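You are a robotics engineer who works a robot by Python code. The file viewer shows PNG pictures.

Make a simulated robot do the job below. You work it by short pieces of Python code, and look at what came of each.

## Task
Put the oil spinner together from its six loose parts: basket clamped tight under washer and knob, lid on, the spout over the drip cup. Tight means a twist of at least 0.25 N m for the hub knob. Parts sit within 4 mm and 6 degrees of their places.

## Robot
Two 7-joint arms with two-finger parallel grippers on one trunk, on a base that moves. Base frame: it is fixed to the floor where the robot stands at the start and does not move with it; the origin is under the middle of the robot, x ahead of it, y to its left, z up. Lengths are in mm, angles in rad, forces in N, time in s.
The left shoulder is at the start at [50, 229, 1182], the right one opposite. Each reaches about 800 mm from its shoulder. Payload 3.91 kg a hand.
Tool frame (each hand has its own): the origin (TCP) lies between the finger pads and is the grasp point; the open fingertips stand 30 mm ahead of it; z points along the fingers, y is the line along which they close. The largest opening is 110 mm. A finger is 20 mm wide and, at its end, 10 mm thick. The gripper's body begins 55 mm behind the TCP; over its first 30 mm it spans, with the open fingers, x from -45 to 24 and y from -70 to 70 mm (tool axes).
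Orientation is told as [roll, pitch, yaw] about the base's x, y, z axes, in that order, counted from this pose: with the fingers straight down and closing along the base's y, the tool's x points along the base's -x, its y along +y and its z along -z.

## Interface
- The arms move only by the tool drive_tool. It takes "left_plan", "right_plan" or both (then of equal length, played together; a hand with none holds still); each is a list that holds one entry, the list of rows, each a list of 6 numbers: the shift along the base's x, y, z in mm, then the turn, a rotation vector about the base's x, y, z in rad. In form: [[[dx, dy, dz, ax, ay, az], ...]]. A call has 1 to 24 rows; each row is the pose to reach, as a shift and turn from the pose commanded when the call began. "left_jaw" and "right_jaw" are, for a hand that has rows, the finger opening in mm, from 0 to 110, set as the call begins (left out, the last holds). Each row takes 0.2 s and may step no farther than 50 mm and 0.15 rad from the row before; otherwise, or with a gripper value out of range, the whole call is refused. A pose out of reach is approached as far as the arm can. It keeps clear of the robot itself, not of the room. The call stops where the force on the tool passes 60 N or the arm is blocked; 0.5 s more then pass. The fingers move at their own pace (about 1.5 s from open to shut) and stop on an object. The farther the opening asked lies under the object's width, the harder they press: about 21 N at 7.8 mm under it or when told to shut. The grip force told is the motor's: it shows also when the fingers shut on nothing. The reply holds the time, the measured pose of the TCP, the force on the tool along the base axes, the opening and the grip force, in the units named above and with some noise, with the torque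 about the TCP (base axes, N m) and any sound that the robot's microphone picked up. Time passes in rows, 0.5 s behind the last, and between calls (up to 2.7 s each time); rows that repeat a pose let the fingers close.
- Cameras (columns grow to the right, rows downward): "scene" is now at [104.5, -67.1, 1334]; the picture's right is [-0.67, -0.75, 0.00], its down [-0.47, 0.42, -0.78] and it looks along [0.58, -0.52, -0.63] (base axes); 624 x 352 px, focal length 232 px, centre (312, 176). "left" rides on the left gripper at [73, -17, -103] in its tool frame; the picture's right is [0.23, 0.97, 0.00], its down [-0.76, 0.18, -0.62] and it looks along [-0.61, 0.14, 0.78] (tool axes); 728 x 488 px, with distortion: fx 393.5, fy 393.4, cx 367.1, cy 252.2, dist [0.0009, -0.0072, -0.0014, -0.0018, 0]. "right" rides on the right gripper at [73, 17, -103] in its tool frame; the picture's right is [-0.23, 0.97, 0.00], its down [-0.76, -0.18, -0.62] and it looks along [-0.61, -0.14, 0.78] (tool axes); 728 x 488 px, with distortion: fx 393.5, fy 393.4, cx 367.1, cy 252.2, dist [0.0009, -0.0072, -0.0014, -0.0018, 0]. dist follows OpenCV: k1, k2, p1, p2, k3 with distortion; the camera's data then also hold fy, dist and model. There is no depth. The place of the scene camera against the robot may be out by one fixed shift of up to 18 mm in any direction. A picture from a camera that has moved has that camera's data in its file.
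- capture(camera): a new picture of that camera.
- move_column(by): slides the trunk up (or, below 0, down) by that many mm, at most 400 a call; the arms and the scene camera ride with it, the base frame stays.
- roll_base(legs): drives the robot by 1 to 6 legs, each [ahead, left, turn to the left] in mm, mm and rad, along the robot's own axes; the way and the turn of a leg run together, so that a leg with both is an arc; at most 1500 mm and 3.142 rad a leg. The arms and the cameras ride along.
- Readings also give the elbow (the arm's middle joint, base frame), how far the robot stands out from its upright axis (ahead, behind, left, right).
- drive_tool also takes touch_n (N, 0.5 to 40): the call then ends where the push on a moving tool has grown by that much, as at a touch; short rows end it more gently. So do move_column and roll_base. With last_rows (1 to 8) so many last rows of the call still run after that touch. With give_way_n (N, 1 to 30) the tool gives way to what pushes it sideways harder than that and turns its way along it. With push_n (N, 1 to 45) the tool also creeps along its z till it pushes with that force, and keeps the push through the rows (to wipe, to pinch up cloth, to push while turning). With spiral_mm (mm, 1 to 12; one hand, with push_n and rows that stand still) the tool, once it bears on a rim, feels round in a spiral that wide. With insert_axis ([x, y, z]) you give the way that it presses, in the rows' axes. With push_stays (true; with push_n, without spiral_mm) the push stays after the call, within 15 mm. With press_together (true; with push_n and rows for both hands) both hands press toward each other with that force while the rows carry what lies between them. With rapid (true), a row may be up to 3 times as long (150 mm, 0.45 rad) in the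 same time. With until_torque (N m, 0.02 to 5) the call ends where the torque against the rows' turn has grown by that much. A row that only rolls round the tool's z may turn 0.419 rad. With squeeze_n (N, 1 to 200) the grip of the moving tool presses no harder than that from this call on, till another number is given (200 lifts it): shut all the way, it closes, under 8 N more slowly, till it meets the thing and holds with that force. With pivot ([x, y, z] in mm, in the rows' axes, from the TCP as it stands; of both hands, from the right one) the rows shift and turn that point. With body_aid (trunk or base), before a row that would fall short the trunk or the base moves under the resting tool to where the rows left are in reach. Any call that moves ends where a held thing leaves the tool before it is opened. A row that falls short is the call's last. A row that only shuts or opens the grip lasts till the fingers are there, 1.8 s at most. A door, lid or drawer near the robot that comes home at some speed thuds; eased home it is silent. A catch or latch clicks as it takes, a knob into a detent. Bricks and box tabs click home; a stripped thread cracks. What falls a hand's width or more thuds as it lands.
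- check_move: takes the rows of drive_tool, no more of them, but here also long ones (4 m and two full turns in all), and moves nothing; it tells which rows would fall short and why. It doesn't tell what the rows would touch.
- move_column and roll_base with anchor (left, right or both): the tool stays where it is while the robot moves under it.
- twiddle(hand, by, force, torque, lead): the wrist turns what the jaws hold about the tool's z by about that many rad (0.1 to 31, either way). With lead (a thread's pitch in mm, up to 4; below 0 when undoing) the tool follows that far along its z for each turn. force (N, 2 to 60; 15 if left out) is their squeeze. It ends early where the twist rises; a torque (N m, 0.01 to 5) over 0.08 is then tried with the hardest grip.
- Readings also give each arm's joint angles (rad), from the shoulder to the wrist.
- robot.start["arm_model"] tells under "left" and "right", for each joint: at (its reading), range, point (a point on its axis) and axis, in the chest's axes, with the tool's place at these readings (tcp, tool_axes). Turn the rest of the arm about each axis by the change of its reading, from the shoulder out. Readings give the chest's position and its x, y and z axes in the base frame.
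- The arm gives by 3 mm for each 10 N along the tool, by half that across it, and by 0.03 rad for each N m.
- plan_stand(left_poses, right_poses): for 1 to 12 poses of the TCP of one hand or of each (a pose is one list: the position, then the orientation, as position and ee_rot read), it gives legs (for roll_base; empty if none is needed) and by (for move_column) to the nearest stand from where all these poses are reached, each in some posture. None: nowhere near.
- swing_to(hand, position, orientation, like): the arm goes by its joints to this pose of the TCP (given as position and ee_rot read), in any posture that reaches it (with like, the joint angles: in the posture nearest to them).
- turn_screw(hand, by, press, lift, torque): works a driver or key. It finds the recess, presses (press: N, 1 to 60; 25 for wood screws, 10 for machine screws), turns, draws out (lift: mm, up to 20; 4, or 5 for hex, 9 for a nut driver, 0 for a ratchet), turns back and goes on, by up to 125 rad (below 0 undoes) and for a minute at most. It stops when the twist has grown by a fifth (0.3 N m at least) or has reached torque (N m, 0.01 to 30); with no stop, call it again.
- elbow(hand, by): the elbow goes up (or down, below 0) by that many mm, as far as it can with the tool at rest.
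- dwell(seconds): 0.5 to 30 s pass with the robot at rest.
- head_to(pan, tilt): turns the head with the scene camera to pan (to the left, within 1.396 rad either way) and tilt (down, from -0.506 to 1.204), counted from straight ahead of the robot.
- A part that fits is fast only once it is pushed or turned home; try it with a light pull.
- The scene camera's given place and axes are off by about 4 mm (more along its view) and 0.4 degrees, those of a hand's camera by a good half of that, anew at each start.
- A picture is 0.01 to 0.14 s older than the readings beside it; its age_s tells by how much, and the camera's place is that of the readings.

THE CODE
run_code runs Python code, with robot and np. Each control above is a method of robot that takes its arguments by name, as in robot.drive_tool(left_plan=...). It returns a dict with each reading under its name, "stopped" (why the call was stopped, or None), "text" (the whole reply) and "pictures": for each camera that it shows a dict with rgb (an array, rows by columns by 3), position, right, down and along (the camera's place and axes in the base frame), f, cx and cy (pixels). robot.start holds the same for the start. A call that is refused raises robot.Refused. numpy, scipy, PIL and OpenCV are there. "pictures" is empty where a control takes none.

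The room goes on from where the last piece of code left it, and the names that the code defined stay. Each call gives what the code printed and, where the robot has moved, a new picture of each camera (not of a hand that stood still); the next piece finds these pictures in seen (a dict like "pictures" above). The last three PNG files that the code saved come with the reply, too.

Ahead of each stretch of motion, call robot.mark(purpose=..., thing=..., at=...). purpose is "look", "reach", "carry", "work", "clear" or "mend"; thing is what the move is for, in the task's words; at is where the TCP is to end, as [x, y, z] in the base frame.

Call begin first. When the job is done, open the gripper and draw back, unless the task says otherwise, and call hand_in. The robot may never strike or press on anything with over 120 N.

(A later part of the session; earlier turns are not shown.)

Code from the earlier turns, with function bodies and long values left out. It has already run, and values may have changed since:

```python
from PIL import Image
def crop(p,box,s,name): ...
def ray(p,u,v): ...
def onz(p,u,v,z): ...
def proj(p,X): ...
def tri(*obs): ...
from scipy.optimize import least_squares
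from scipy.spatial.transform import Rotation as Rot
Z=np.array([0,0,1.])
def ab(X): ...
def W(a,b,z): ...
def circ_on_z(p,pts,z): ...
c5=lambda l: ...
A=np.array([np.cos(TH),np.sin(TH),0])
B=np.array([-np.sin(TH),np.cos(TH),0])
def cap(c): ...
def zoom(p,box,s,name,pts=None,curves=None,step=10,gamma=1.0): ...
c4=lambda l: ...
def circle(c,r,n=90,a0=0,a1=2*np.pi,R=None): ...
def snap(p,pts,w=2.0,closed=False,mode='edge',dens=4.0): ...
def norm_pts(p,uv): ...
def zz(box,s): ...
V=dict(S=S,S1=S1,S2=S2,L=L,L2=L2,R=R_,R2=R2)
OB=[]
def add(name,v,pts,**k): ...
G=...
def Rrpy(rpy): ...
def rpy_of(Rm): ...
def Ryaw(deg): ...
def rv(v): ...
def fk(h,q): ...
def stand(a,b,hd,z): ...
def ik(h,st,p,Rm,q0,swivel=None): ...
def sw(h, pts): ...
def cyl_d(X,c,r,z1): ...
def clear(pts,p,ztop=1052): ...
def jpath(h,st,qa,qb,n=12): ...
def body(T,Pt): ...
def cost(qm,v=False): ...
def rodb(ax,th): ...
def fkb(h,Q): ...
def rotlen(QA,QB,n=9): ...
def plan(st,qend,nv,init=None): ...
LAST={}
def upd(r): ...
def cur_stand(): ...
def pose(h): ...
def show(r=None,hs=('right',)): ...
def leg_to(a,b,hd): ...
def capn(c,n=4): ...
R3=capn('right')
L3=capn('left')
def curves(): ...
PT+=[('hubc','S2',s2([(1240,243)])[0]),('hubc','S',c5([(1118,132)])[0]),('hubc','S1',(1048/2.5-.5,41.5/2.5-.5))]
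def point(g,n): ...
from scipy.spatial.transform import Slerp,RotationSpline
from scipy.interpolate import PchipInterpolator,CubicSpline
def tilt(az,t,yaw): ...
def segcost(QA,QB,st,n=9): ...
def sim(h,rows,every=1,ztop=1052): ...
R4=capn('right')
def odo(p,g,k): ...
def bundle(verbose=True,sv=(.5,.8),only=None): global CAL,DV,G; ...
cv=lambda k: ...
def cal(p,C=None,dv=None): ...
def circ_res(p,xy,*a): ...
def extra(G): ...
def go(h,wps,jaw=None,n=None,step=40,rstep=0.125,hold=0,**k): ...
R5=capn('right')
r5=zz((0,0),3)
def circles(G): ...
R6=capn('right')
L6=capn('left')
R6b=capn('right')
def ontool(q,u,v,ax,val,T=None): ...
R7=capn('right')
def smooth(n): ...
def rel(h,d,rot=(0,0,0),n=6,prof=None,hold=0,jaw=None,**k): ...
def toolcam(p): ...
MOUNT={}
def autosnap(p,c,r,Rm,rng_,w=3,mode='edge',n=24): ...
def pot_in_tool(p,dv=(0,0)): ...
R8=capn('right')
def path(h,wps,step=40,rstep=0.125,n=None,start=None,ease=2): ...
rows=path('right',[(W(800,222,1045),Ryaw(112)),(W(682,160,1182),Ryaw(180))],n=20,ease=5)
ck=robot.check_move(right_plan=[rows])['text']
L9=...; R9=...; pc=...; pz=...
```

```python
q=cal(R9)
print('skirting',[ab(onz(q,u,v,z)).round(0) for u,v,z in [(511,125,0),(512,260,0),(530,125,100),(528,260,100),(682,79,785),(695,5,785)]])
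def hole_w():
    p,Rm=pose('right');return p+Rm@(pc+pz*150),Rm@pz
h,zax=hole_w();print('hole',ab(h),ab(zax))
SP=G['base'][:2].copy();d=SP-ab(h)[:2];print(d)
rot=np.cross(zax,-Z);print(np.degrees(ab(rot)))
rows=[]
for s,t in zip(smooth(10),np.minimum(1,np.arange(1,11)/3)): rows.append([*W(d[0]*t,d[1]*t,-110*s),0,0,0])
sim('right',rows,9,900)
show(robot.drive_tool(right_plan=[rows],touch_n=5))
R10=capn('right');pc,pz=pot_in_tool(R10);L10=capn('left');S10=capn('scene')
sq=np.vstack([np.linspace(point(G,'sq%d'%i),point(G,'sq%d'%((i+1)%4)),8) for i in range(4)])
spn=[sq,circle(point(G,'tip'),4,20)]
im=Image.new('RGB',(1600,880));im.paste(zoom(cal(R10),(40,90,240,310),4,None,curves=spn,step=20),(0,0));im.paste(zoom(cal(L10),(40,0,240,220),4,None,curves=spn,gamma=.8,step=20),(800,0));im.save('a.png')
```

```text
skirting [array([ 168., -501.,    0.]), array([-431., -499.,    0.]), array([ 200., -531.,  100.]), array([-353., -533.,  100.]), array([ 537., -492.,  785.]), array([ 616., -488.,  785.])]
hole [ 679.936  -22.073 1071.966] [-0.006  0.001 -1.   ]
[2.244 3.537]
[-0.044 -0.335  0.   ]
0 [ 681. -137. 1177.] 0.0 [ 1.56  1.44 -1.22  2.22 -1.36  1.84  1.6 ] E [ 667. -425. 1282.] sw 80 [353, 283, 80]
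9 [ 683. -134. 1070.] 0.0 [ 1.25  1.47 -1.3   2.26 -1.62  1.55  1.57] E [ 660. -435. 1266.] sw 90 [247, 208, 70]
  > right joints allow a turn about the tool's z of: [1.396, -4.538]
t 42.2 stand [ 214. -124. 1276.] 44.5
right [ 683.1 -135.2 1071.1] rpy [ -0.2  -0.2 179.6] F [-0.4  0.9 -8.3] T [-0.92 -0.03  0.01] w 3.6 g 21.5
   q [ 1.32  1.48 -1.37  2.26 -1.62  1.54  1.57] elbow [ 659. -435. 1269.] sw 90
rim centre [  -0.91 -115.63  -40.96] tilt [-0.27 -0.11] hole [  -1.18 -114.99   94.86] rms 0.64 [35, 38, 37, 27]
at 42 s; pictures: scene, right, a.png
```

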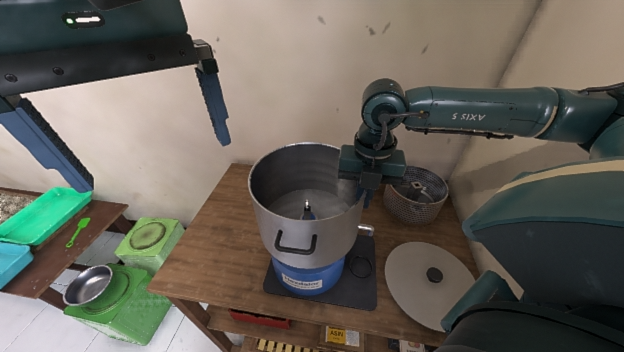

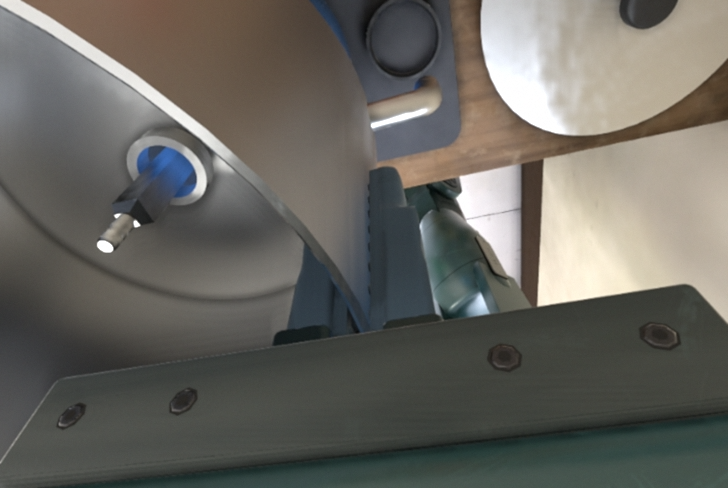

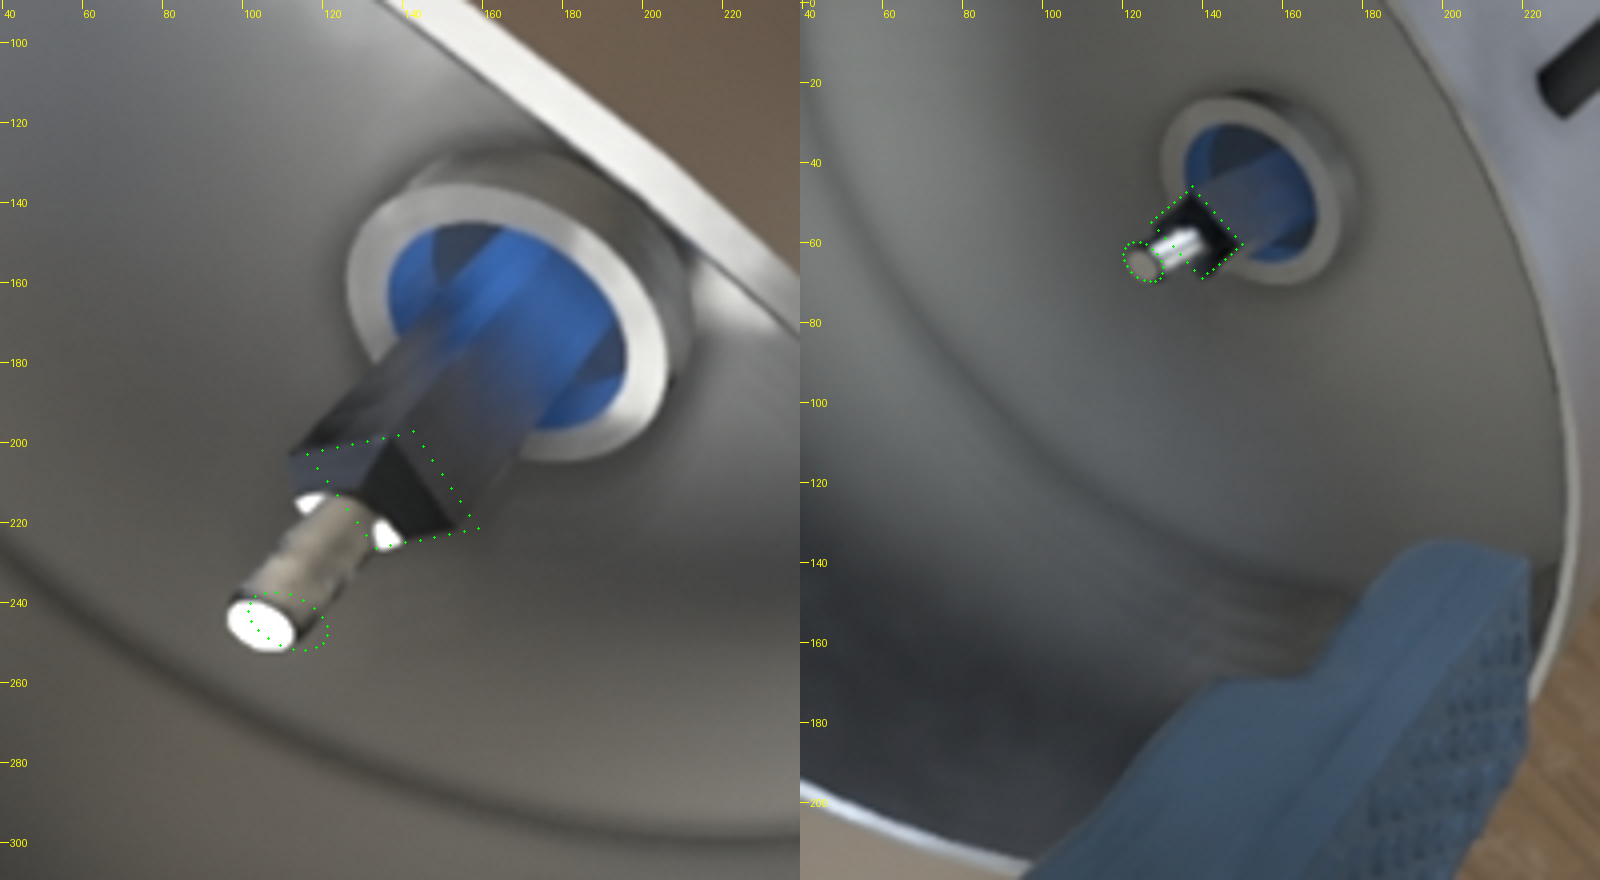

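```python
V.update(R9=R9,R10=R10,L10=L10,L9=L9,S10=S10)
r10=zz((40,90),4);l10=lambda l:zz((40,0),4)([(u-800,v) for u,v in l])
cs=r10([(288,457),(390,438),(457,528)]);cl=l10([(1191,194),(1240,249),(1206,280),(1155,225)])
for v,c in (('R10',cs),('L10',cl)):
    pr=np.array([proj(cal(V[v]),point(G,'sq%d'%i))[0] for i in range(4)])
    for u in c: PT.append(('sq%d'%np.linalg.norm(pr-u,axis=1).argmin(),v,u))
PT+=[('tip','R10',r10([(260,625)])[0]),('tip','L10',l10([(1143,266)])[0]),('washer','L9',(351/4-.5,287/4-.5))]
add('held','R10',r10([(388,292),(410,240),(470,222),(555,246),(616,310),(622,385),(570,428)]))
add('heldO','R10',r10([(370,350),(347,280),(378,208),(465,184),(575,217),(655,305),(662,400),(585,458)]))
add('held','L10',l10([(1186,175),(1193,138),(1230,123),(1280,142),(1313,192),(1310,245),(1270,263)]))
add('heldO','L10',l10([(1172,205),(1163,145),(1220,97),(1285,115),(1335,180),(1332,255),(1275,285)]),w=1.5)
h,zax=hole_w();G['held']=ab(h-zax*14)
G['ring']=np.array([29.5,33.])
_c1=circles
def circles(G):
    d=_c1(G);d['held']=(W(*G['held']),G['pothole'][0]);d['heldO']=(W(*G['held']),G['pothole'][1]);return d
G.pop('ring')
add('lid','R10',[(481,15),(483,55),(502,97),(535,124),(580,135),(630,127),(680,100),(722,65)],w=3)
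add('lid','R9',[(455,8),(459,40),(480,74),(510,92),(545,98),(590,86),(635,54),(670,10)],w=3)
bundle(only=['base','sq','held','lid','lidknob','ringc','washer','knob','bask','hub'])
print('hole by tool',ab(h-zax*14))
zoom(cv('R10'),(340,0,480,140),8,'a.png',curves=[circle(W(*G['ringc']),33,60)],gamma=.6)
```

```text
potbot S2 7 -0.54 0.82
basetop S 8 0.6 0.24
basetop R2 14 -0.46 0.89
basebot S2 16 -0.03 1.3
basebot L 16 -0.0 0.83
basetop R3 36 0.67 1.06
basetop S3 10 0.21 0.57
potrim R4 36 0.74 0.58
pothole R4 38 -0.11 0.62
potrimI R4 15 -0.59 0.16
base [682.  -17.7 789.8 895.5  98.4  98.8] +- [0.4 0.4 2.7 1.7 0.4 0.9]
sq [1012.8   13.8   -0.3 1038.8] +- [1.5 0.2 1.  1.6]
held [683.8 -20.7 975.6] +- [0.4 0.4 1.6]
lid [ 672.9 -348.6  795.7  118.1] +- [0.6 0.6 1.8 0.3]
lidknob [ 672.9 -348.6  831.1   18.9] +- [0.6 0.6 1.8 0.2]
ringc [ 681.9 -165.5  795.3] +- [1.3 0.7 2.3]
washer [885.8 -67.8 792.3  21.3] +- [0.8 0.5 2.  0.2]
knob [ 903.6 -143.5  803.7] +- [2.  0.8 2.7]
bask [ 950.1 -333.7  891.2   92. ] +- [1.2 0.8 2.  0.3]
hub [882.3  28.5  14.4  20.3] +- [2.1 0.7 0.7 1.2]
scene [  2.2  -0.5   4.2   3.9 -11.2  -1.4] +- [2.3 2.3 4.  1.9 2.  1.3]
left [-1.2 -0.6 -3.9 -3.9 -2.6  0.1] +- [1.  1.  1.8 1.5 2.  1.4]
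right [-0.1 -0.3  0.4 -2.4  2.6 -1.2] +- [0.5 0.9 1.3 0.9 1.  1.1]
shift [-0.1 -1.5 -5.6] +- [2.5 2.8 3.5]
foc [12.5  0.4  1.7] +- [6.2 4.9 2.1]
cost 135.0 {'L': 0.7, 'L10': 0.2, 'L2': 0.5, 'L3': 1.0, 'L9': 0.1, 'R': 0.2, 'R10': 0.5, 'R2': 0.6, 'R3': 0.4, 'R4': 1.1, 'R5': 0.9, 'R9': 0.3, 'S': 0.4, 'S1': 0.1, 'S2': 0.6, 'S3': 0.5}
hole by tool [682.429 -19.928 976.414]
at 42 s; pictures: a.png
```

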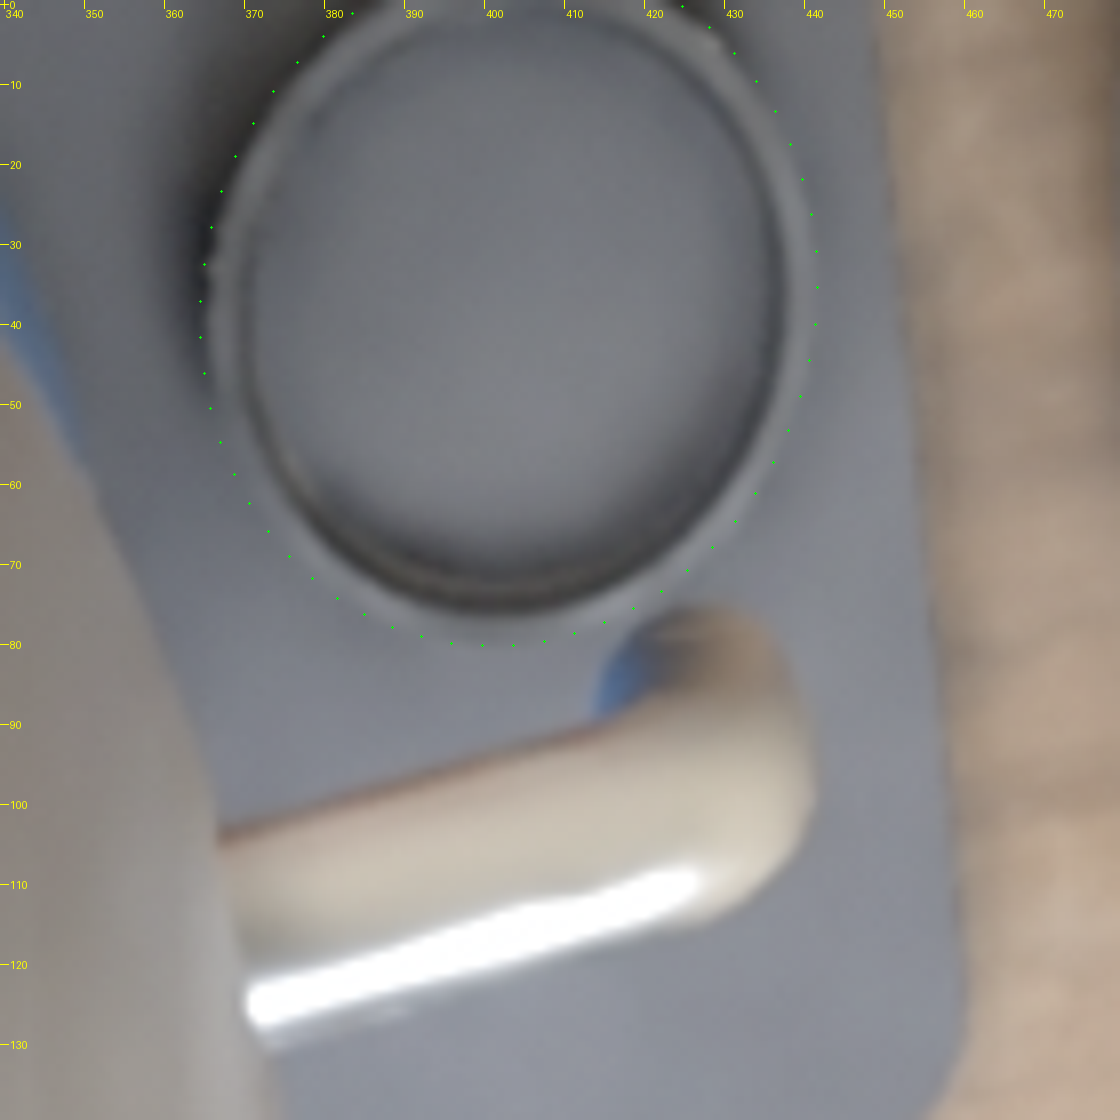

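```python
sp=ab(onz(cv('R10'),425,102,964));print('spout',sp,np.degrees(np.arctan2(*(sp[:2]-G['held'][:2])[::-1])),'ring',np.degrees(np.arctan2(*(G['ringc'][:2]-G['base'][:2])[::-1])))
d=G['base'][:2]-G['held'][:2]
rows=[[*W(d[0]*t,d[1]*t,-z),0,0,0] for t,z in zip([.5,1,1,1,1,1,1,1,1,1,1,1],[8,20,32,42,47,51,55,59,62,65,68,71])]
show(robot.drive_tool(right_plan=[rows],touch_n=6))
R11=capn('right');pc,pz=pot_in_tool(R11);L11=capn('left');S11=capn('scene')
im=Image.new('RGB',(1600,880));im.paste(zoom(cal(R11),(40,90,240,310),4,None,step=20),(0,0));im.paste(zoom(cal(S11),(230,140,390,316),5,None,step=20),(800,0));im.save('a.png')
```

```text
spout [ 684.791 -165.59   964.   ] -89.62065644185797 ring -90.04521259730895
  > right joints allow a turn about the tool's z of: [1.396, -4.538]
  > stopped in row 11 (right hand): the force on the tool changed by as much as was asked; the commanded pose now lies on the row's line, as far along as the tool got
STOPPED stopped in row 11 (right hand): the force on the tool changed by as much as was asked; the commanded pose now lies on the row's line, as far along as the tool got
t 45.8 stand [ 214. -124. 1276.] 44.5
right [ 680.7 -133.3 1009.6] rpy [ -0.3  -0.2 179.6] F [ 0.7  0.3 -7.6] T [-0.88 -0.    0.  ] w 3.6 g 21.4
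   q [ 1.19  1.45 -1.45  2.23 -1.77  1.39  1.59] elbow [ 663. -431. 1260.] sw 95
rim centre [  -1.94 -115.02  -40.67] tilt [-0.21 -0.04] hole [  -2.05 -114.51   95.17] rms 0.66 [35, 38, 39, 27]
at 46 s; pictures: scene, right, a.png
```

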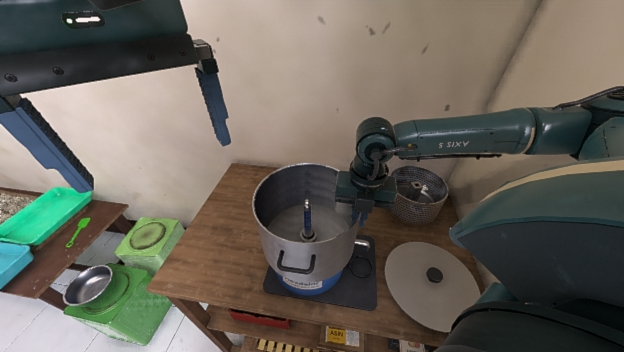

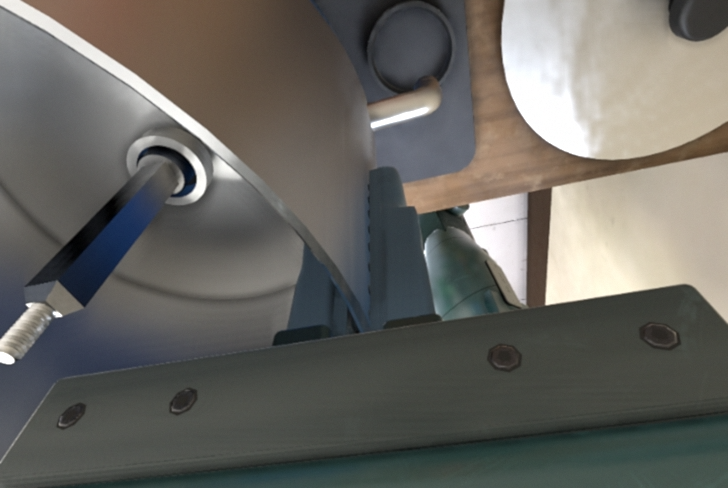

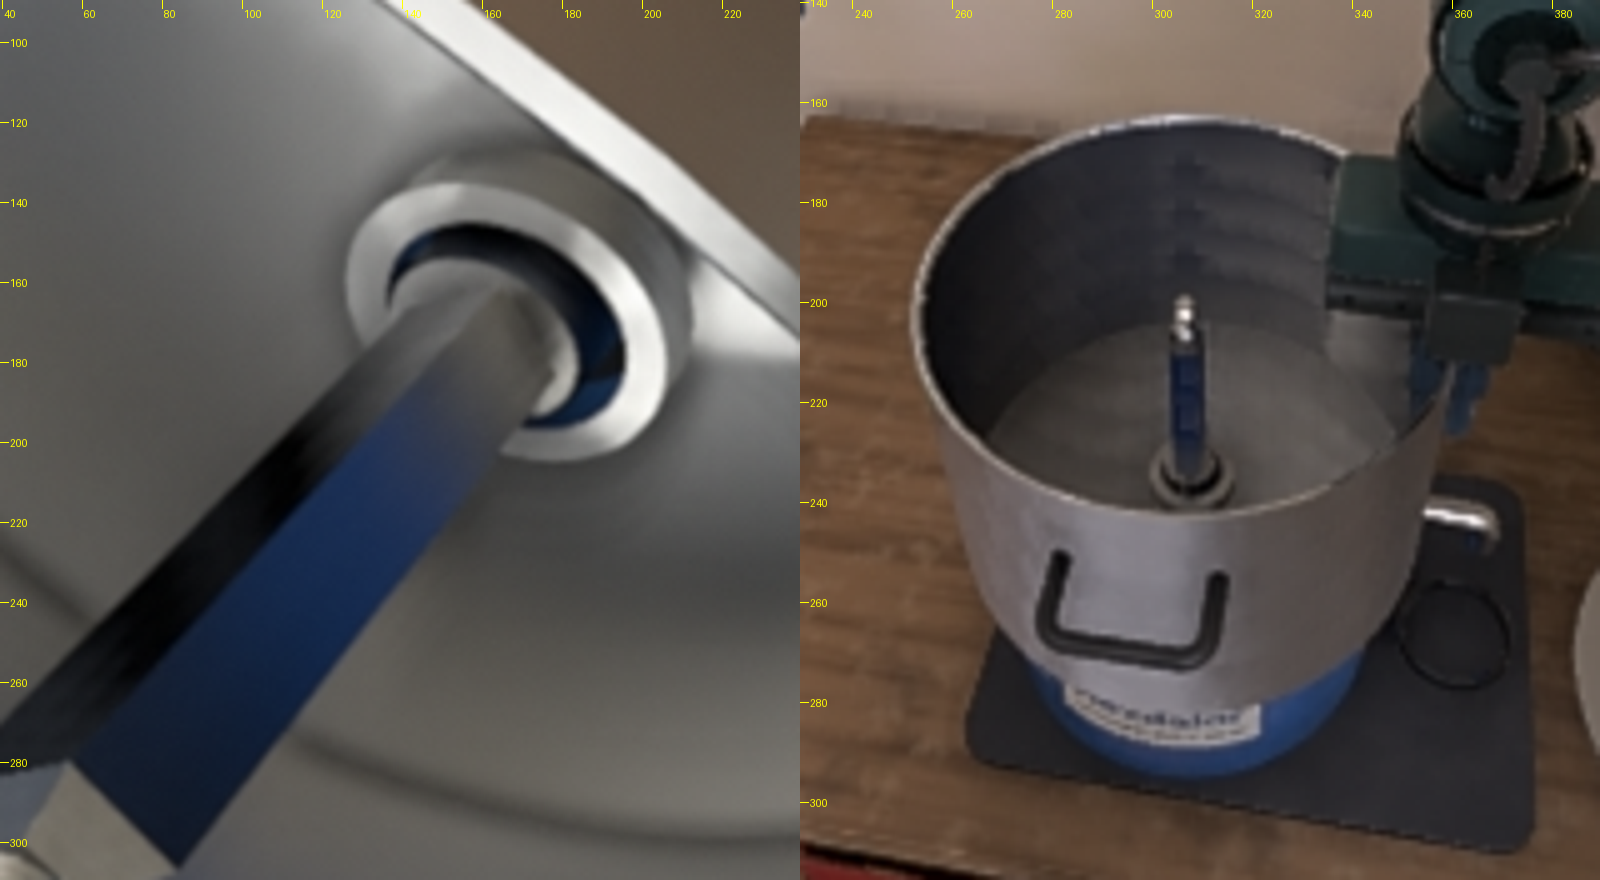

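```python
rel('right',(0,0,-4.5),n=3,hold=0)
R12=capn('right');pc,pz=pot_in_tool(R12)
# plan the way to the basket with the wall in mind
print('hub',G['bask'],G['hub'])
for y in (110.3,200.3):
    rows=path('right',[(W(683,-135,1100),None),(W(840,-190,1095),Ryaw((180+y)/2)),(W(945,-325,1010),Ryaw(y))]);print(y,len(rows));sim('right',rows,2)
```

```text
> right joints allow a turn about the tool's z of: [1.396, -4.538]
t 46.5 stand [ 214. -124. 1276.] 44.5
right [ 681.  -131.4 1011.7] rpy [  0.    0.1 179.4] F [ 0.  -3.8  4.5] T [-1.06 -0.07  0.01] w 3.6 g 21.5
   q [ 1.19  1.44 -1.45  2.23 -1.77  1.4   1.59] elbow [ 661. -426. 1255.] sw 95
rim centre [  -1.98 -115.1   -40.48] tilt [-0.24 -0.04] hole [  -2.06 -114.53   95.36] rms 0.65 [35, 39, 39, 27]
hub [ 950.126 -333.738  891.206   91.975] [882.308  28.495  14.379  20.265]
110.3 14
0 [ 681. -132. 1030.] 0.0 [ 1.21  1.45 -1.4   2.24 -1.73  1.45  1.59] E [ 664. -429. 1259.] sw 93 [54, 188, 76]
2 [ 683. -134. 1098.] 0.0 [ 1.29  1.47 -1.24  2.26 -1.55  1.63  1.58] E [ 661. -434. 1269.] sw 87 [122, 225, 71]
4 [ 721. -147. 1099.] 0.0 [ 1.29  1.5  -1.23  2.14 -1.56  1.63  1.65] E [ 657. -440. 1271.] sw 87 [125, 207, 65]
6 [ 804. -173. 1097.] 0.0 [ 1.29  1.48 -1.24  1.84 -1.58  1.63  1.61] E [ 660. -436. 1270.] sw 87 [146, 191, 69]
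8 [ 863. -207. 1090.] 0.0 [ 1.28  1.46 -1.25  1.59 -1.6   1.61  1.63] E [ 663. -431. 1268.] sw 87 [185, 210, 74]
10 [ 908. -259. 1058.] 0.0 [ 1.22  1.46 -1.27  1.36 -1.6   1.52  1.65] E [ 663. -432. 1264.] sw 91 [230, 245, 73]
12 [ 940. -313. 1018.] 0.0 [ 1.16  1.44 -1.32  1.13 -1.55  1.41  1.64] E [ 666. -427. 1257.] sw 96 [279, 291, 78]
13 [ 945. -325. 1010.] 0.0 [ 1.15  1.43 -1.33  1.07 -1.54  1.39  1.63] E [ 667. -425. 1255.] sw 97 [290, 302, 80]
200.3 14
0 [ 681. -132. 1029.] 0.0 [ 1.21  1.45 -1.41  2.24 -1.73  1.45  1.59] E [ 664. -429. 1259.] sw 93 [53, 188, 76]
2 [ 682. -134. 1097.] 0.0 [ 1.29  1.47 -1.24  2.26 -1.56  1.63  1.58] E [ 662. -434. 1269.] sw 87 [121, 224, 71]
4 [ 721. -147. 1099.] 0.0 [ 1.29  1.5  -1.23  2.14 -1.56  1.63  1.37] E [ 657. -440. 1271.] sw 87 [125, 207, 65]
6 [ 811. -176. 1097.] 0.0 [ 1.29  1.48 -1.24  1.82 -1.58  1.63  0.97] E [ 660. -436. 1269.] sw 87 [149, 191, 69]
8 [ 869. -212. 1088.] 0.0 [ 1.29  1.46 -1.25  1.57 -1.6   1.61  0.67] E [ 663. -431. 1267.] sw 87 [189, 213, 74]
10 [ 913. -262. 1056.] 0.0 [ 1.23  1.45 -1.28  1.34 -1.6   1.52  0.38] E [ 664. -430. 1263.] sw 91 [234, 249, 75]
12 [ 941. -314. 1018.] 0.0 [ 1.16  1.43 -1.32  1.12 -1.55  1.41  0.11] E [ 666. -426. 1256.] sw 96 [280, 292, 79]
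13 [ 945. -325. 1010.] 0.0 [ 1.14  1.43 -1.33  1.07 -1.54  1.39  0.06] E [ 667. -425. 1254.] sw 97 [290, 302, 80]
at 47 s; pictures: scene
```

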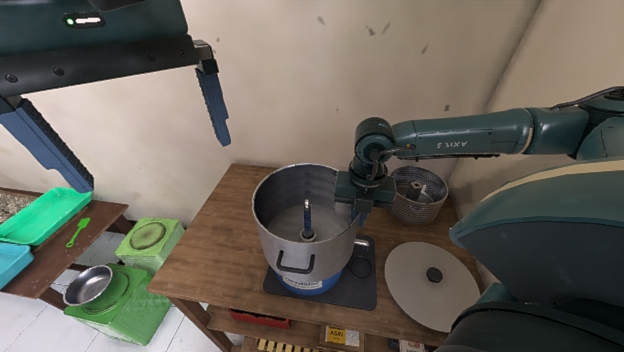

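```python
print(ab(R11['position']),ab(R12['position']))
L12=capn('left');S12=capn('scene')
im=Image.new('RGB',(1600,1160));im.paste(zoom(cal(R11),(0,90,200,380),4,None,step=20,curves=spn),(0,0));im.paste(zoom(cal(R12),(0,90,200,380),4,None,step=20,curves=spn),(800,0));im.save('a.png')
im=Image.new('RGB',(1600,800));im.paste(zoom(cal(L11),(110,0,210,100),8,None,gamma=.7),(0,0));im.paste(zoom(cal(L12),(110,0,210,100),8,None,gamma=.7),(800,0));im.save('b.png')
print(robot.capture(camera='right')['text'])
```

```text
[ 753.605 -151.895 1114.5  ] [ 755.347 -151.138 1113.9  ]
taken
at 47 s; pictures: a.png, b.png
```

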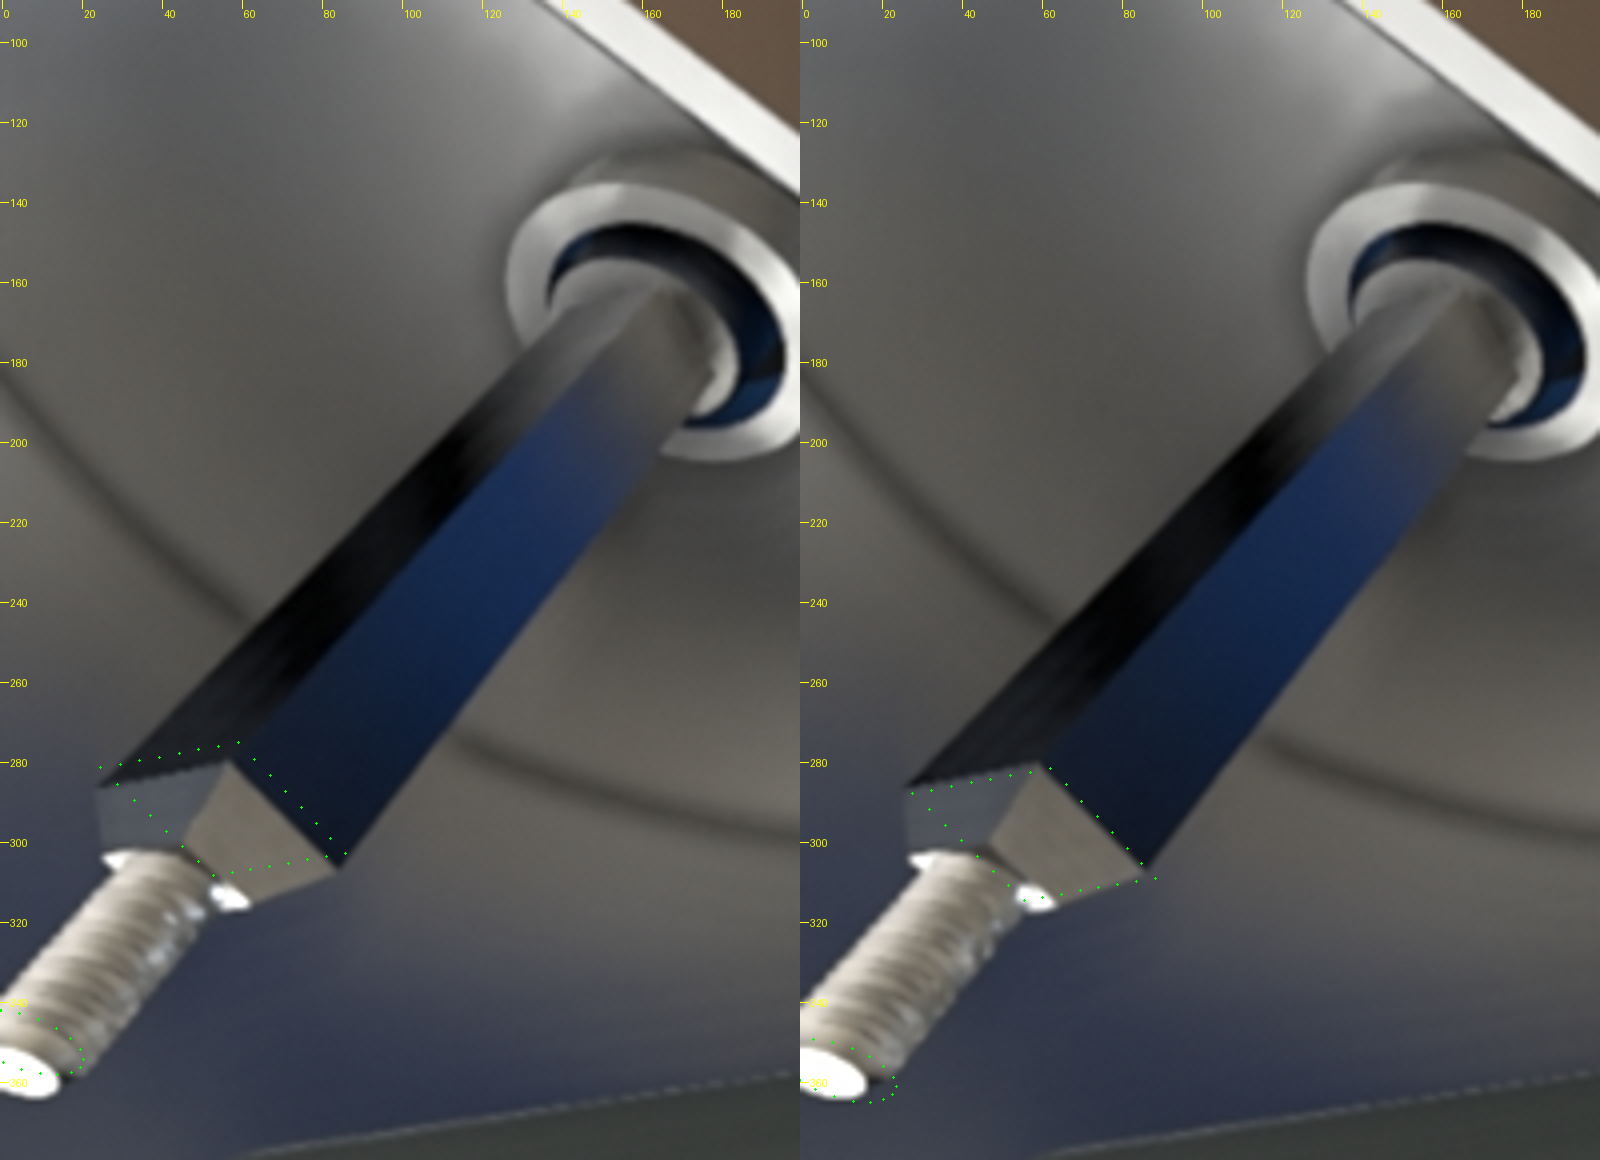

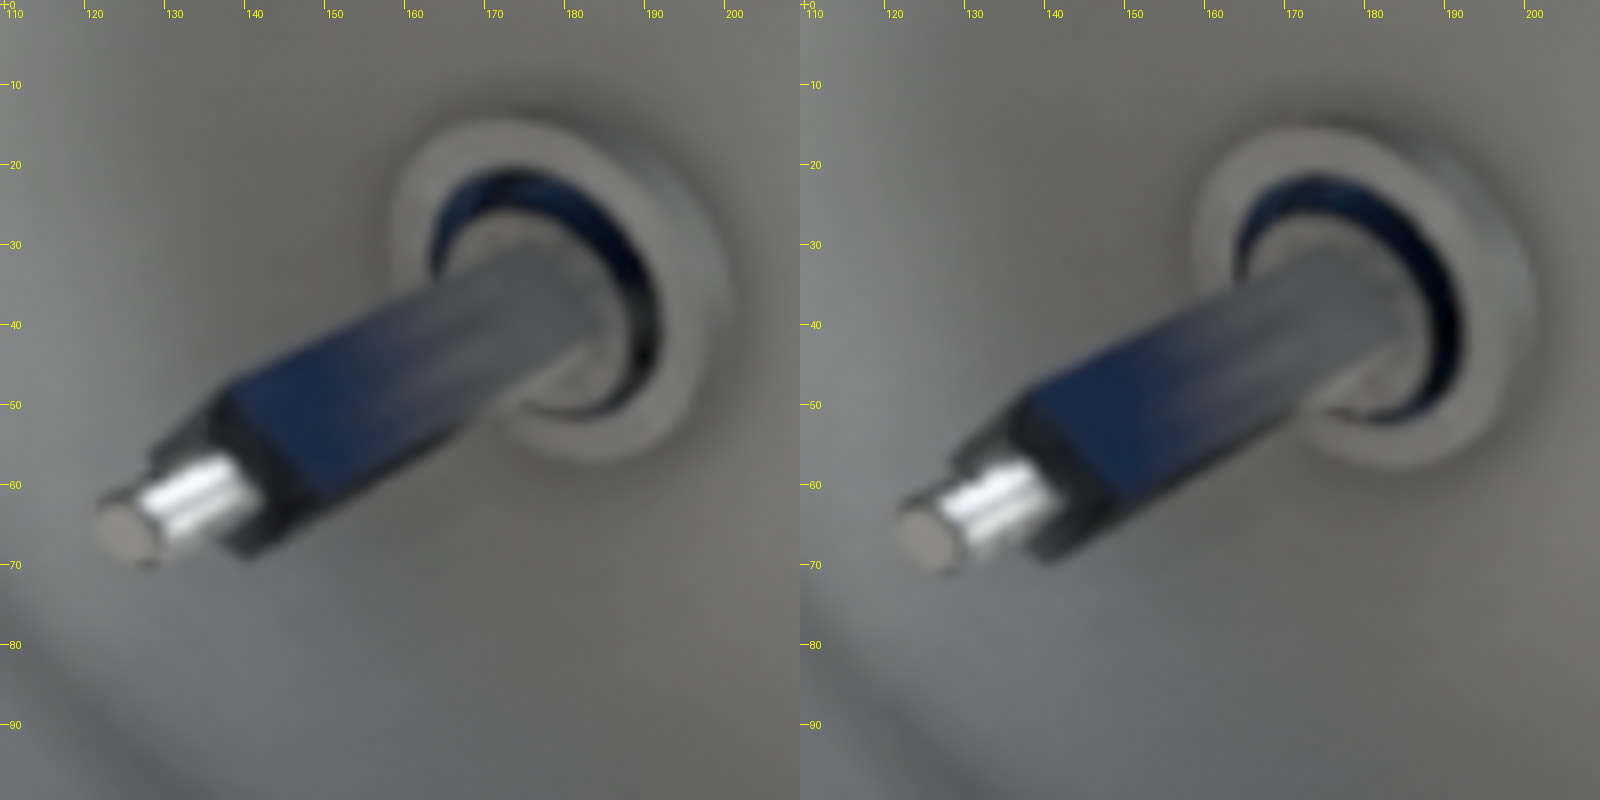

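```python
robot.mark(purpose='clear',thing='drum with the spout',at=W(683,-132,1102).tolist())
show(robot.drive_tool(right_plan=[[[0,0,z,0,0,0] for z in (1,3,12,40,75,96)]],right_jaw=56))
robot.mark(purpose='reach',thing='basket',at=W(950,-334,870).tolist())
rows=path('right',[(W(840,-185,1092),Ryaw(189)),(W(948,-332,965),Ryaw(200.3))])
ck=robot.check_move(right_plan=[rows])['text'];print(ck)
if ck.startswith('every'):
    show(robot.drive_tool(right_plan=[rows]))
    R13=capn('right');L13=capn('left');S13=capn('scene');V.update(R13=R13,L13=L13,S13=S13)
    hq=lambda n:np.vstack([np.linspace(point(G,n+'%d'%i),point(G,n+'%d'%((i+1)%4)),8) for i in range(4)])
    zoom(cal(R13),(130,0,630,340),3.3,'a.png',curves=[hq('ho'),hq('hi'),circle(*circles(G)['baskrim'])],step=20)
```

```text
> right joints allow a turn about the tool's z of: [1.396, -4.538]
t 50.4 stand [ 214. -124. 1276.] 44.5
right [ 679.1 -130.8 1103.5] rpy [  0.    0.  179.5] F [-0.5 -0.4  0.5] T [-0.02  0.    0.01] w 56.7 g 0.1
   q [ 1.34  1.46 -1.27  2.26 -1.54  1.64  1.59] elbow [ 662. -433. 1270.] sw 87
every row is in reach
  > right joints allow a turn about the tool's z of: [2.967, -2.967]
t 53.3 stand [ 214. -124. 1276.] 44.5
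right [ 947.8 -333.6  963.1] rpy [ -0.2  -0.5 200.2] F [ 0.4  0.7 -0.1] T [0.01 0.01 0.  ] w 56.7 g 0.0
   q [ 1.12  1.37 -1.44  0.96 -1.45  1.26 -0.01] elbow [ 674. -413. 1242.] sw 104
at 53 s; pictures: scene, right, a.png
```

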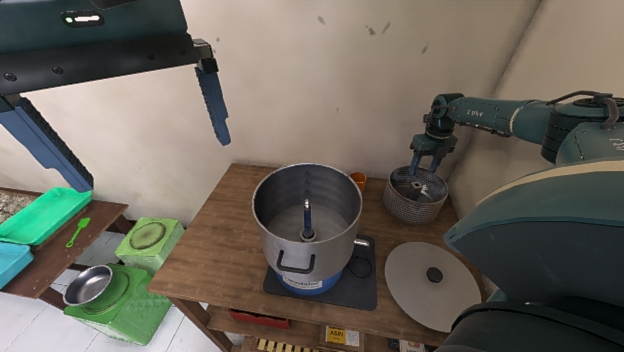

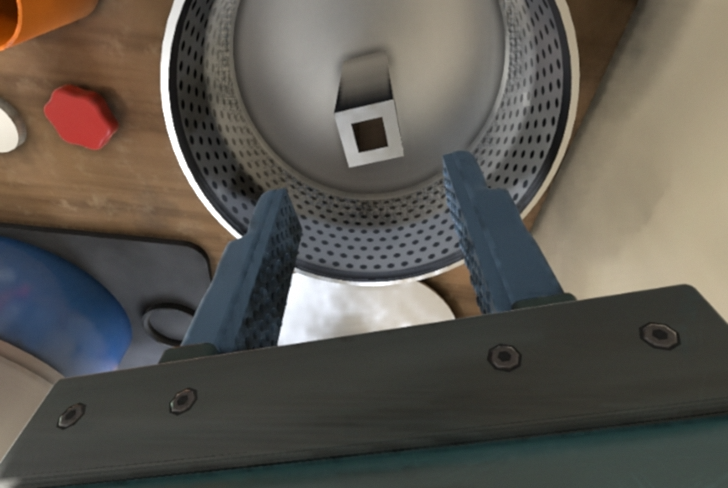

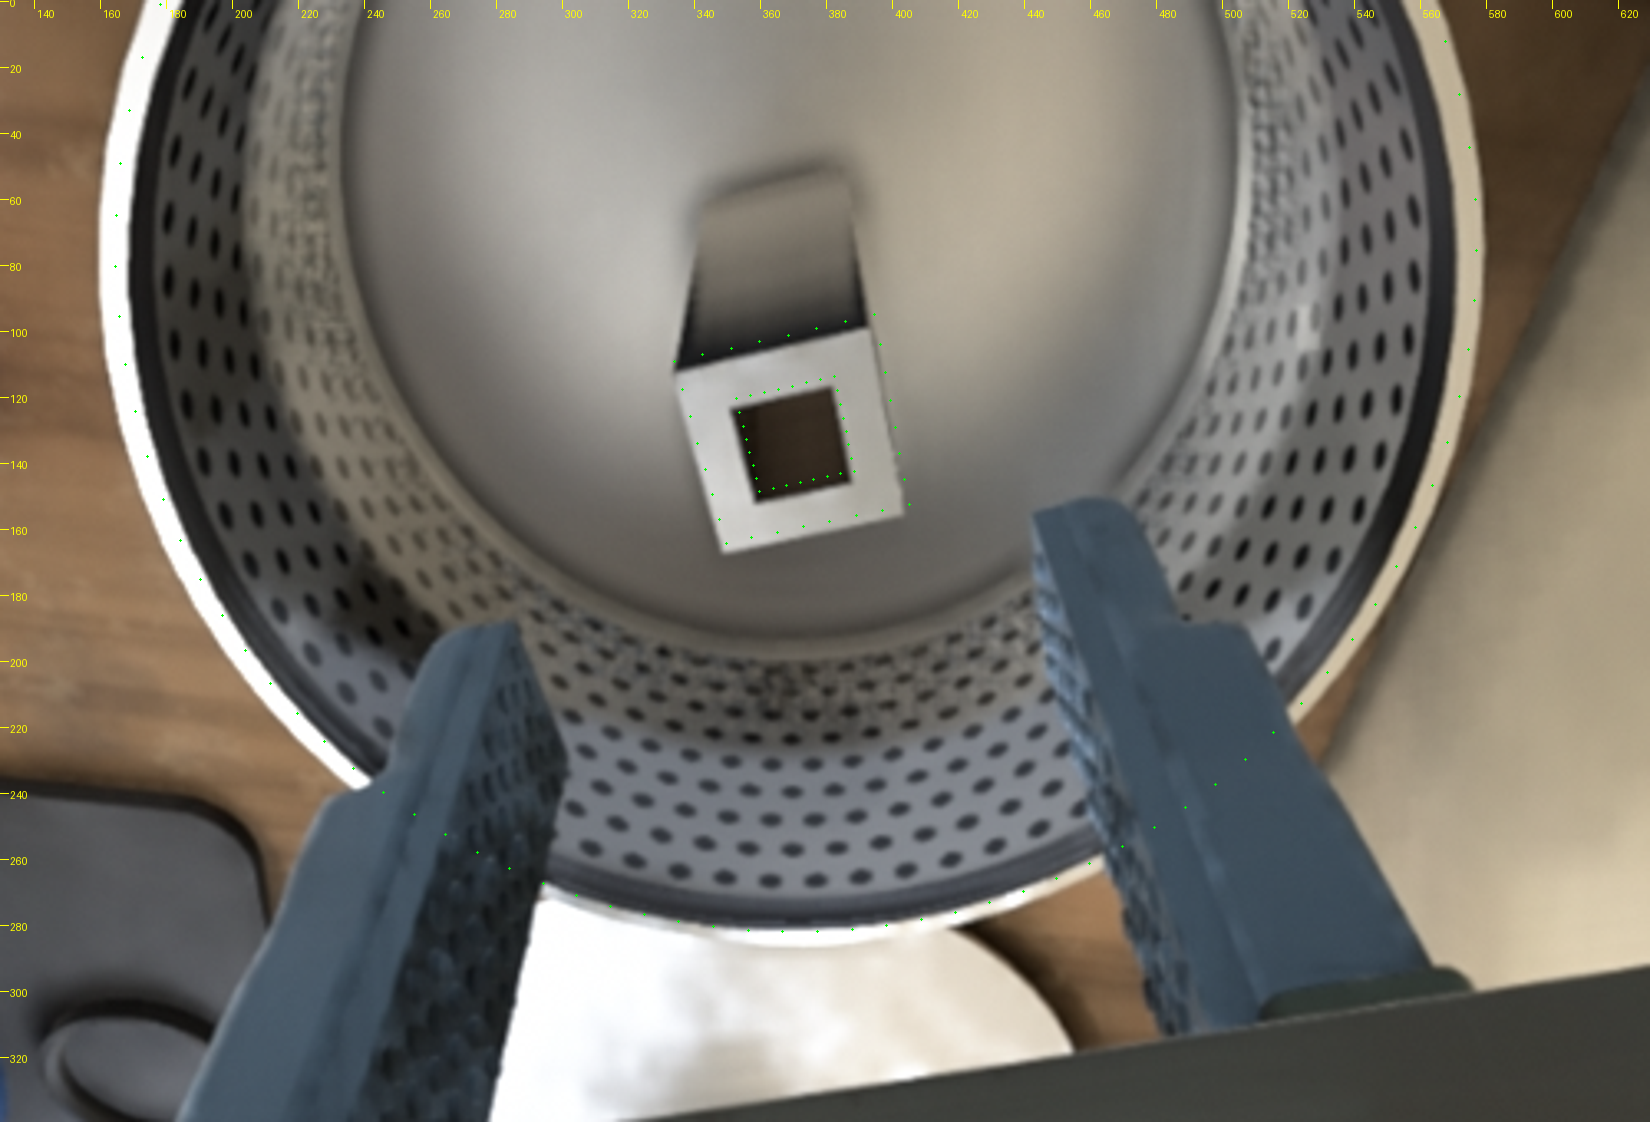

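```python
print([cap('right')['position'].tolist() for _ in range(3)])
r13=zz((130,0),3.3)
def addsq(pre,v,c):
    pr=np.array([proj(cal(V[v]),point(G,pre+'%d'%i))[0] for i in range(4)])
    for u in c: PT.append((pre+'%d'%np.linalg.norm(pr-u,axis=1).argmin(),v,u))
addsq('ho','R13',r13([(673,373),(869,326),(905,514),(722,555)]));addsq('hi','R13',r13([(729,408),(833,384),(853,482),(753,505)]))
PT.append(('knob','R13',(78,118)))
add('baskrim','R13',r13([(1420,12),(1455,110),(1470,260),(1453,420),(1395,570),(1305,700)]),mode='ridge',w=3);OB.pop()
V['R12']=R12;addsq('sq','R12',zz((0,90),4)([(103,789),(238,762),(348,873)]))
bundle(only=['base','sq','bask','hub','knob'],sv=(.8,1.5))
hb=G['bask'];yw=180+G['hub'][3]
robot.mark(purpose='reach',thing='basket',at=W(hb[0],hb[1],869).tolist())
r=go('right',[(W(hb[0],hb[1],869),Ryaw(yw))],step=30)
R14=capn('right')
show(robot.drive_tool(right_plan=[[[0]*6]*3],right_jaw=0))
R15=capn('right')
```

```text
[[810.3, -704.1, 1066.4], [810.3, -704.1, 1066.4], [810.3, -704.1, 1066.4]]
potbot L2 11 0.58 0.25
potbot S2 7 -0.54 0.83
basetop L2 37 -0.15 0.6
basetop R2 14 -0.46 0.89
basebot S2 16 -0.04 1.31
basebot L 16 0.04 0.83
basetop R3 36 0.62 1.07
basetop S3 10 0.17 0.58
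potrim R4 36 0.64 0.63
base [682.1 -17.6 790.1 895.7  98.4  98.8] +- [0.5 0.5 2.7 1.7 0.4 0.9]
sq [1012.6   13.9   -0.2 1038.6] +- [1.5 0.2 0.8 1.6]
bask [ 949.1 -333.3  892.1   91.8] +- [0.7 0.7 1.7 0.3]
hub [883.2  28.4  15.   20.4] +- [1.7 0.3 0.3 0.5]
knob [ 903.1 -143.4  804.5] +- [0.9 0.7 1.9]
scene [  1.3  -0.2   3.8   4.1 -10.5  -1. ] +- [2.3 2.3 4.  2.1 2.1 1.6]
left [-0.8 -0.4 -3.3 -3.6 -3.1 -0.2] +- [1.  1.  1.8 1.6 2.2 1.6]
right [-0.2 -0.3  0.5 -2.5  2.5 -0.6] +- [0.5 0.9 1.3 1.1 1.2 1.3]
shift [ 0.9 -2.9 -7. ] +- [2.9 3.  3.7]
foc [ 9.9 -0.7  2. ] +- [6.4 5.  2.3]
cost 125.2 {'L': 1.1, 'L10': 0.4, 'L2': 0.9, 'L3': 1.0, 'L9': 0.2, 'R': 0.5, 'R10': 1.0, 'R12': 0.7, 'R13': 0.3, 'R2': 0.9, 'R3': 0.6, 'R4': 2.2, 'R5': 1.6, 'R9': 0.4, 'S': 0.6, 'S1': 0.3, 'S2': 1.0, 'S3': 0.6}
  > right joints allow a turn about the tool's z of: [3.142, -2.793]
t 55.0 stand [ 214. -124. 1276.] 44.5
right [ 949.5 -330.9  868.7] rpy [ -0.2   0.1 200.1] F [-0.1 -0.8 -0.1] T [-0.04  0.04  0.01] w 56.7 g 0.1
   q [ 0.93  1.18 -1.46  0.69 -1.33  1.08 -0.14] elbow [ 685. -372. 1196.] sw 113
  > right joints allow a turn about the tool's z of: [3.142, -2.793]
t 56.3 stand [ 214. -124. 1276.] 44.5
right [ 948.8 -332.5  870.4] rpy [ -0.1   0.2 200.1] F [-0.4 -0.3  0.3] T [-0.18 -0.07 -0.1 ] w 27.9 g 21.0
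   q [ 0.92  1.18 -1.46  0.69 -1.33  1.08 -0.14] elbow [ 681. -372. 1198.] sw 113
at 56 s; pictures: scene, right
```

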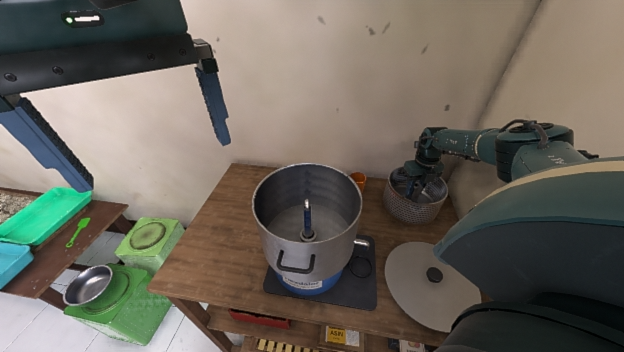

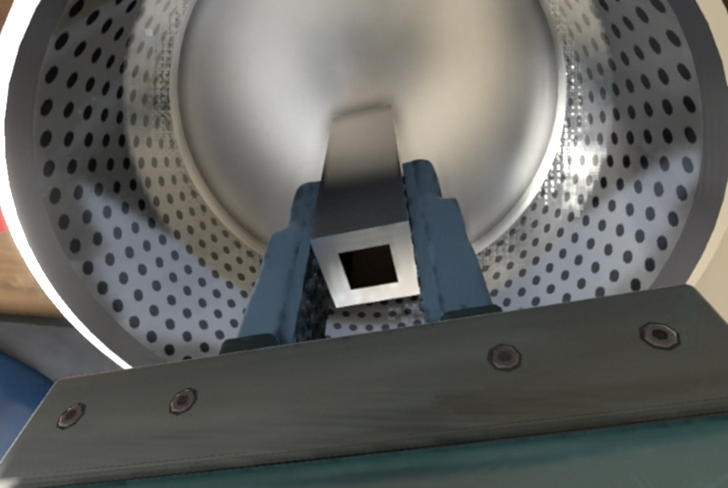

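```python
SP=G['base'][:2].copy()
robot.mark(purpose='carry',thing='basket',at=W(*SP,1003).tolist())
rel('right',(-6,4,60),prof=[.03,.1,.25,.5,.8,1])
R16=capn('right');dimg=np.abs(R16['rgb'][210:320,300:430].astype(int)-R15['rgb'][210:320,300:430]).mean();print(dimg)
if LAST['right_force'][2]<-1.2 and LAST['stopped'] is None:
    rows=path('right',[(W(920,-300,1070),None),(W(840,-190,1163),Ryaw(190)),(W(*SP,1160),Ryaw(179.8))],step=36,ease=3)
    sim('right',rows,3);ck=robot.check_move(right_plan=[rows])['text'];print(ck)
    if ck.startswith('every'):
        show(robot.drive_tool(right_plan=[rows]))
        R17=capn('right');L17=capn('left');S17=capn('scene')
        zoom(R17,(280,80,460,330),5,'a.png')
        zoom(cal(L17),(0,0,320,260),5,'b.png',gamma=.7,step=20)
```

```text
> right joints allow a turn about the tool's z of: [2.967, -2.967]
t 57.9 stand [ 214. -124. 1276.] 44.5
right [ 945.4 -328.3  928.4] rpy [ -0.2   0.1 200.1] F [-0.9 -0.  -3.8] T [0.   0.   0.02] w 27.9 g 20.8
   q [ 1.03  1.34 -1.44  0.94 -1.43  1.18 -0.01] elbow [ 675. -404. 1228.] sw 108
12.12011655011655
0 [ 945. -328.  938.] 0.0 [ 1.04  1.34 -1.42  0.94 -1.44  1.2  -0.  ] E [ 674. -407. 1233.] sw 106 [291, 300, 98]
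3 [ 934. -317. 1019.] 0.0 [ 1.19  1.46 -1.36  1.15 -1.54  1.4   0.11] E [ 661. -432. 1259.] sw 97 [279, 293, 73]
6 [ 906. -282. 1101.] 0.0 [ 1.34  1.51 -1.27  1.37 -1.6   1.63  0.33] E [ 653. -443. 1273.] sw 87 [262, 284, 62]
9 [ 852. -206. 1160.] 0.0 [ 1.41  1.45 -1.15  1.61 -1.58  1.83  0.74] E [ 664. -428. 1275.] sw 79 [230, 259, 77]
12 [ 792. -133. 1163.] 0.0 [ 1.47  1.35 -1.21  1.81 -1.53  1.83  1.13] E [ 681. -401. 1274.] sw 79 [192, 228, 104]
15 [ 721.  -57. 1162.] 0.0 [ 1.56  1.16 -1.31  1.95 -1.48  1.81  1.54] E [ 704. -348. 1280.] sw 81 [186, 236, 157]
18 [ 682.  -18. 1160.] 0.0 [ 1.61  1.03 -1.37  1.99 -1.46  1.77  1.75] E [ 714. -310. 1287.] sw 83 [184, 255, 195]
every row is in reach
  > right joints allow a turn about the tool's z of: [1.222, -4.712]
t 62.1 stand [ 214. -124. 1278.] 44.5
right [ 680.1  -15.9 1161.1] rpy [  0.2   0.2 180.4] F [-0.6  0.2 -2.9] T [0.01 0.01 0.01] w 27.9 g 21.7
   q [ 1.48  1.01 -1.22  1.99 -1.5   1.85  1.76] elbow [ 716. -302. 1265.] sw 79
at 62 s; pictures: scene, right, a.png, b.png
```

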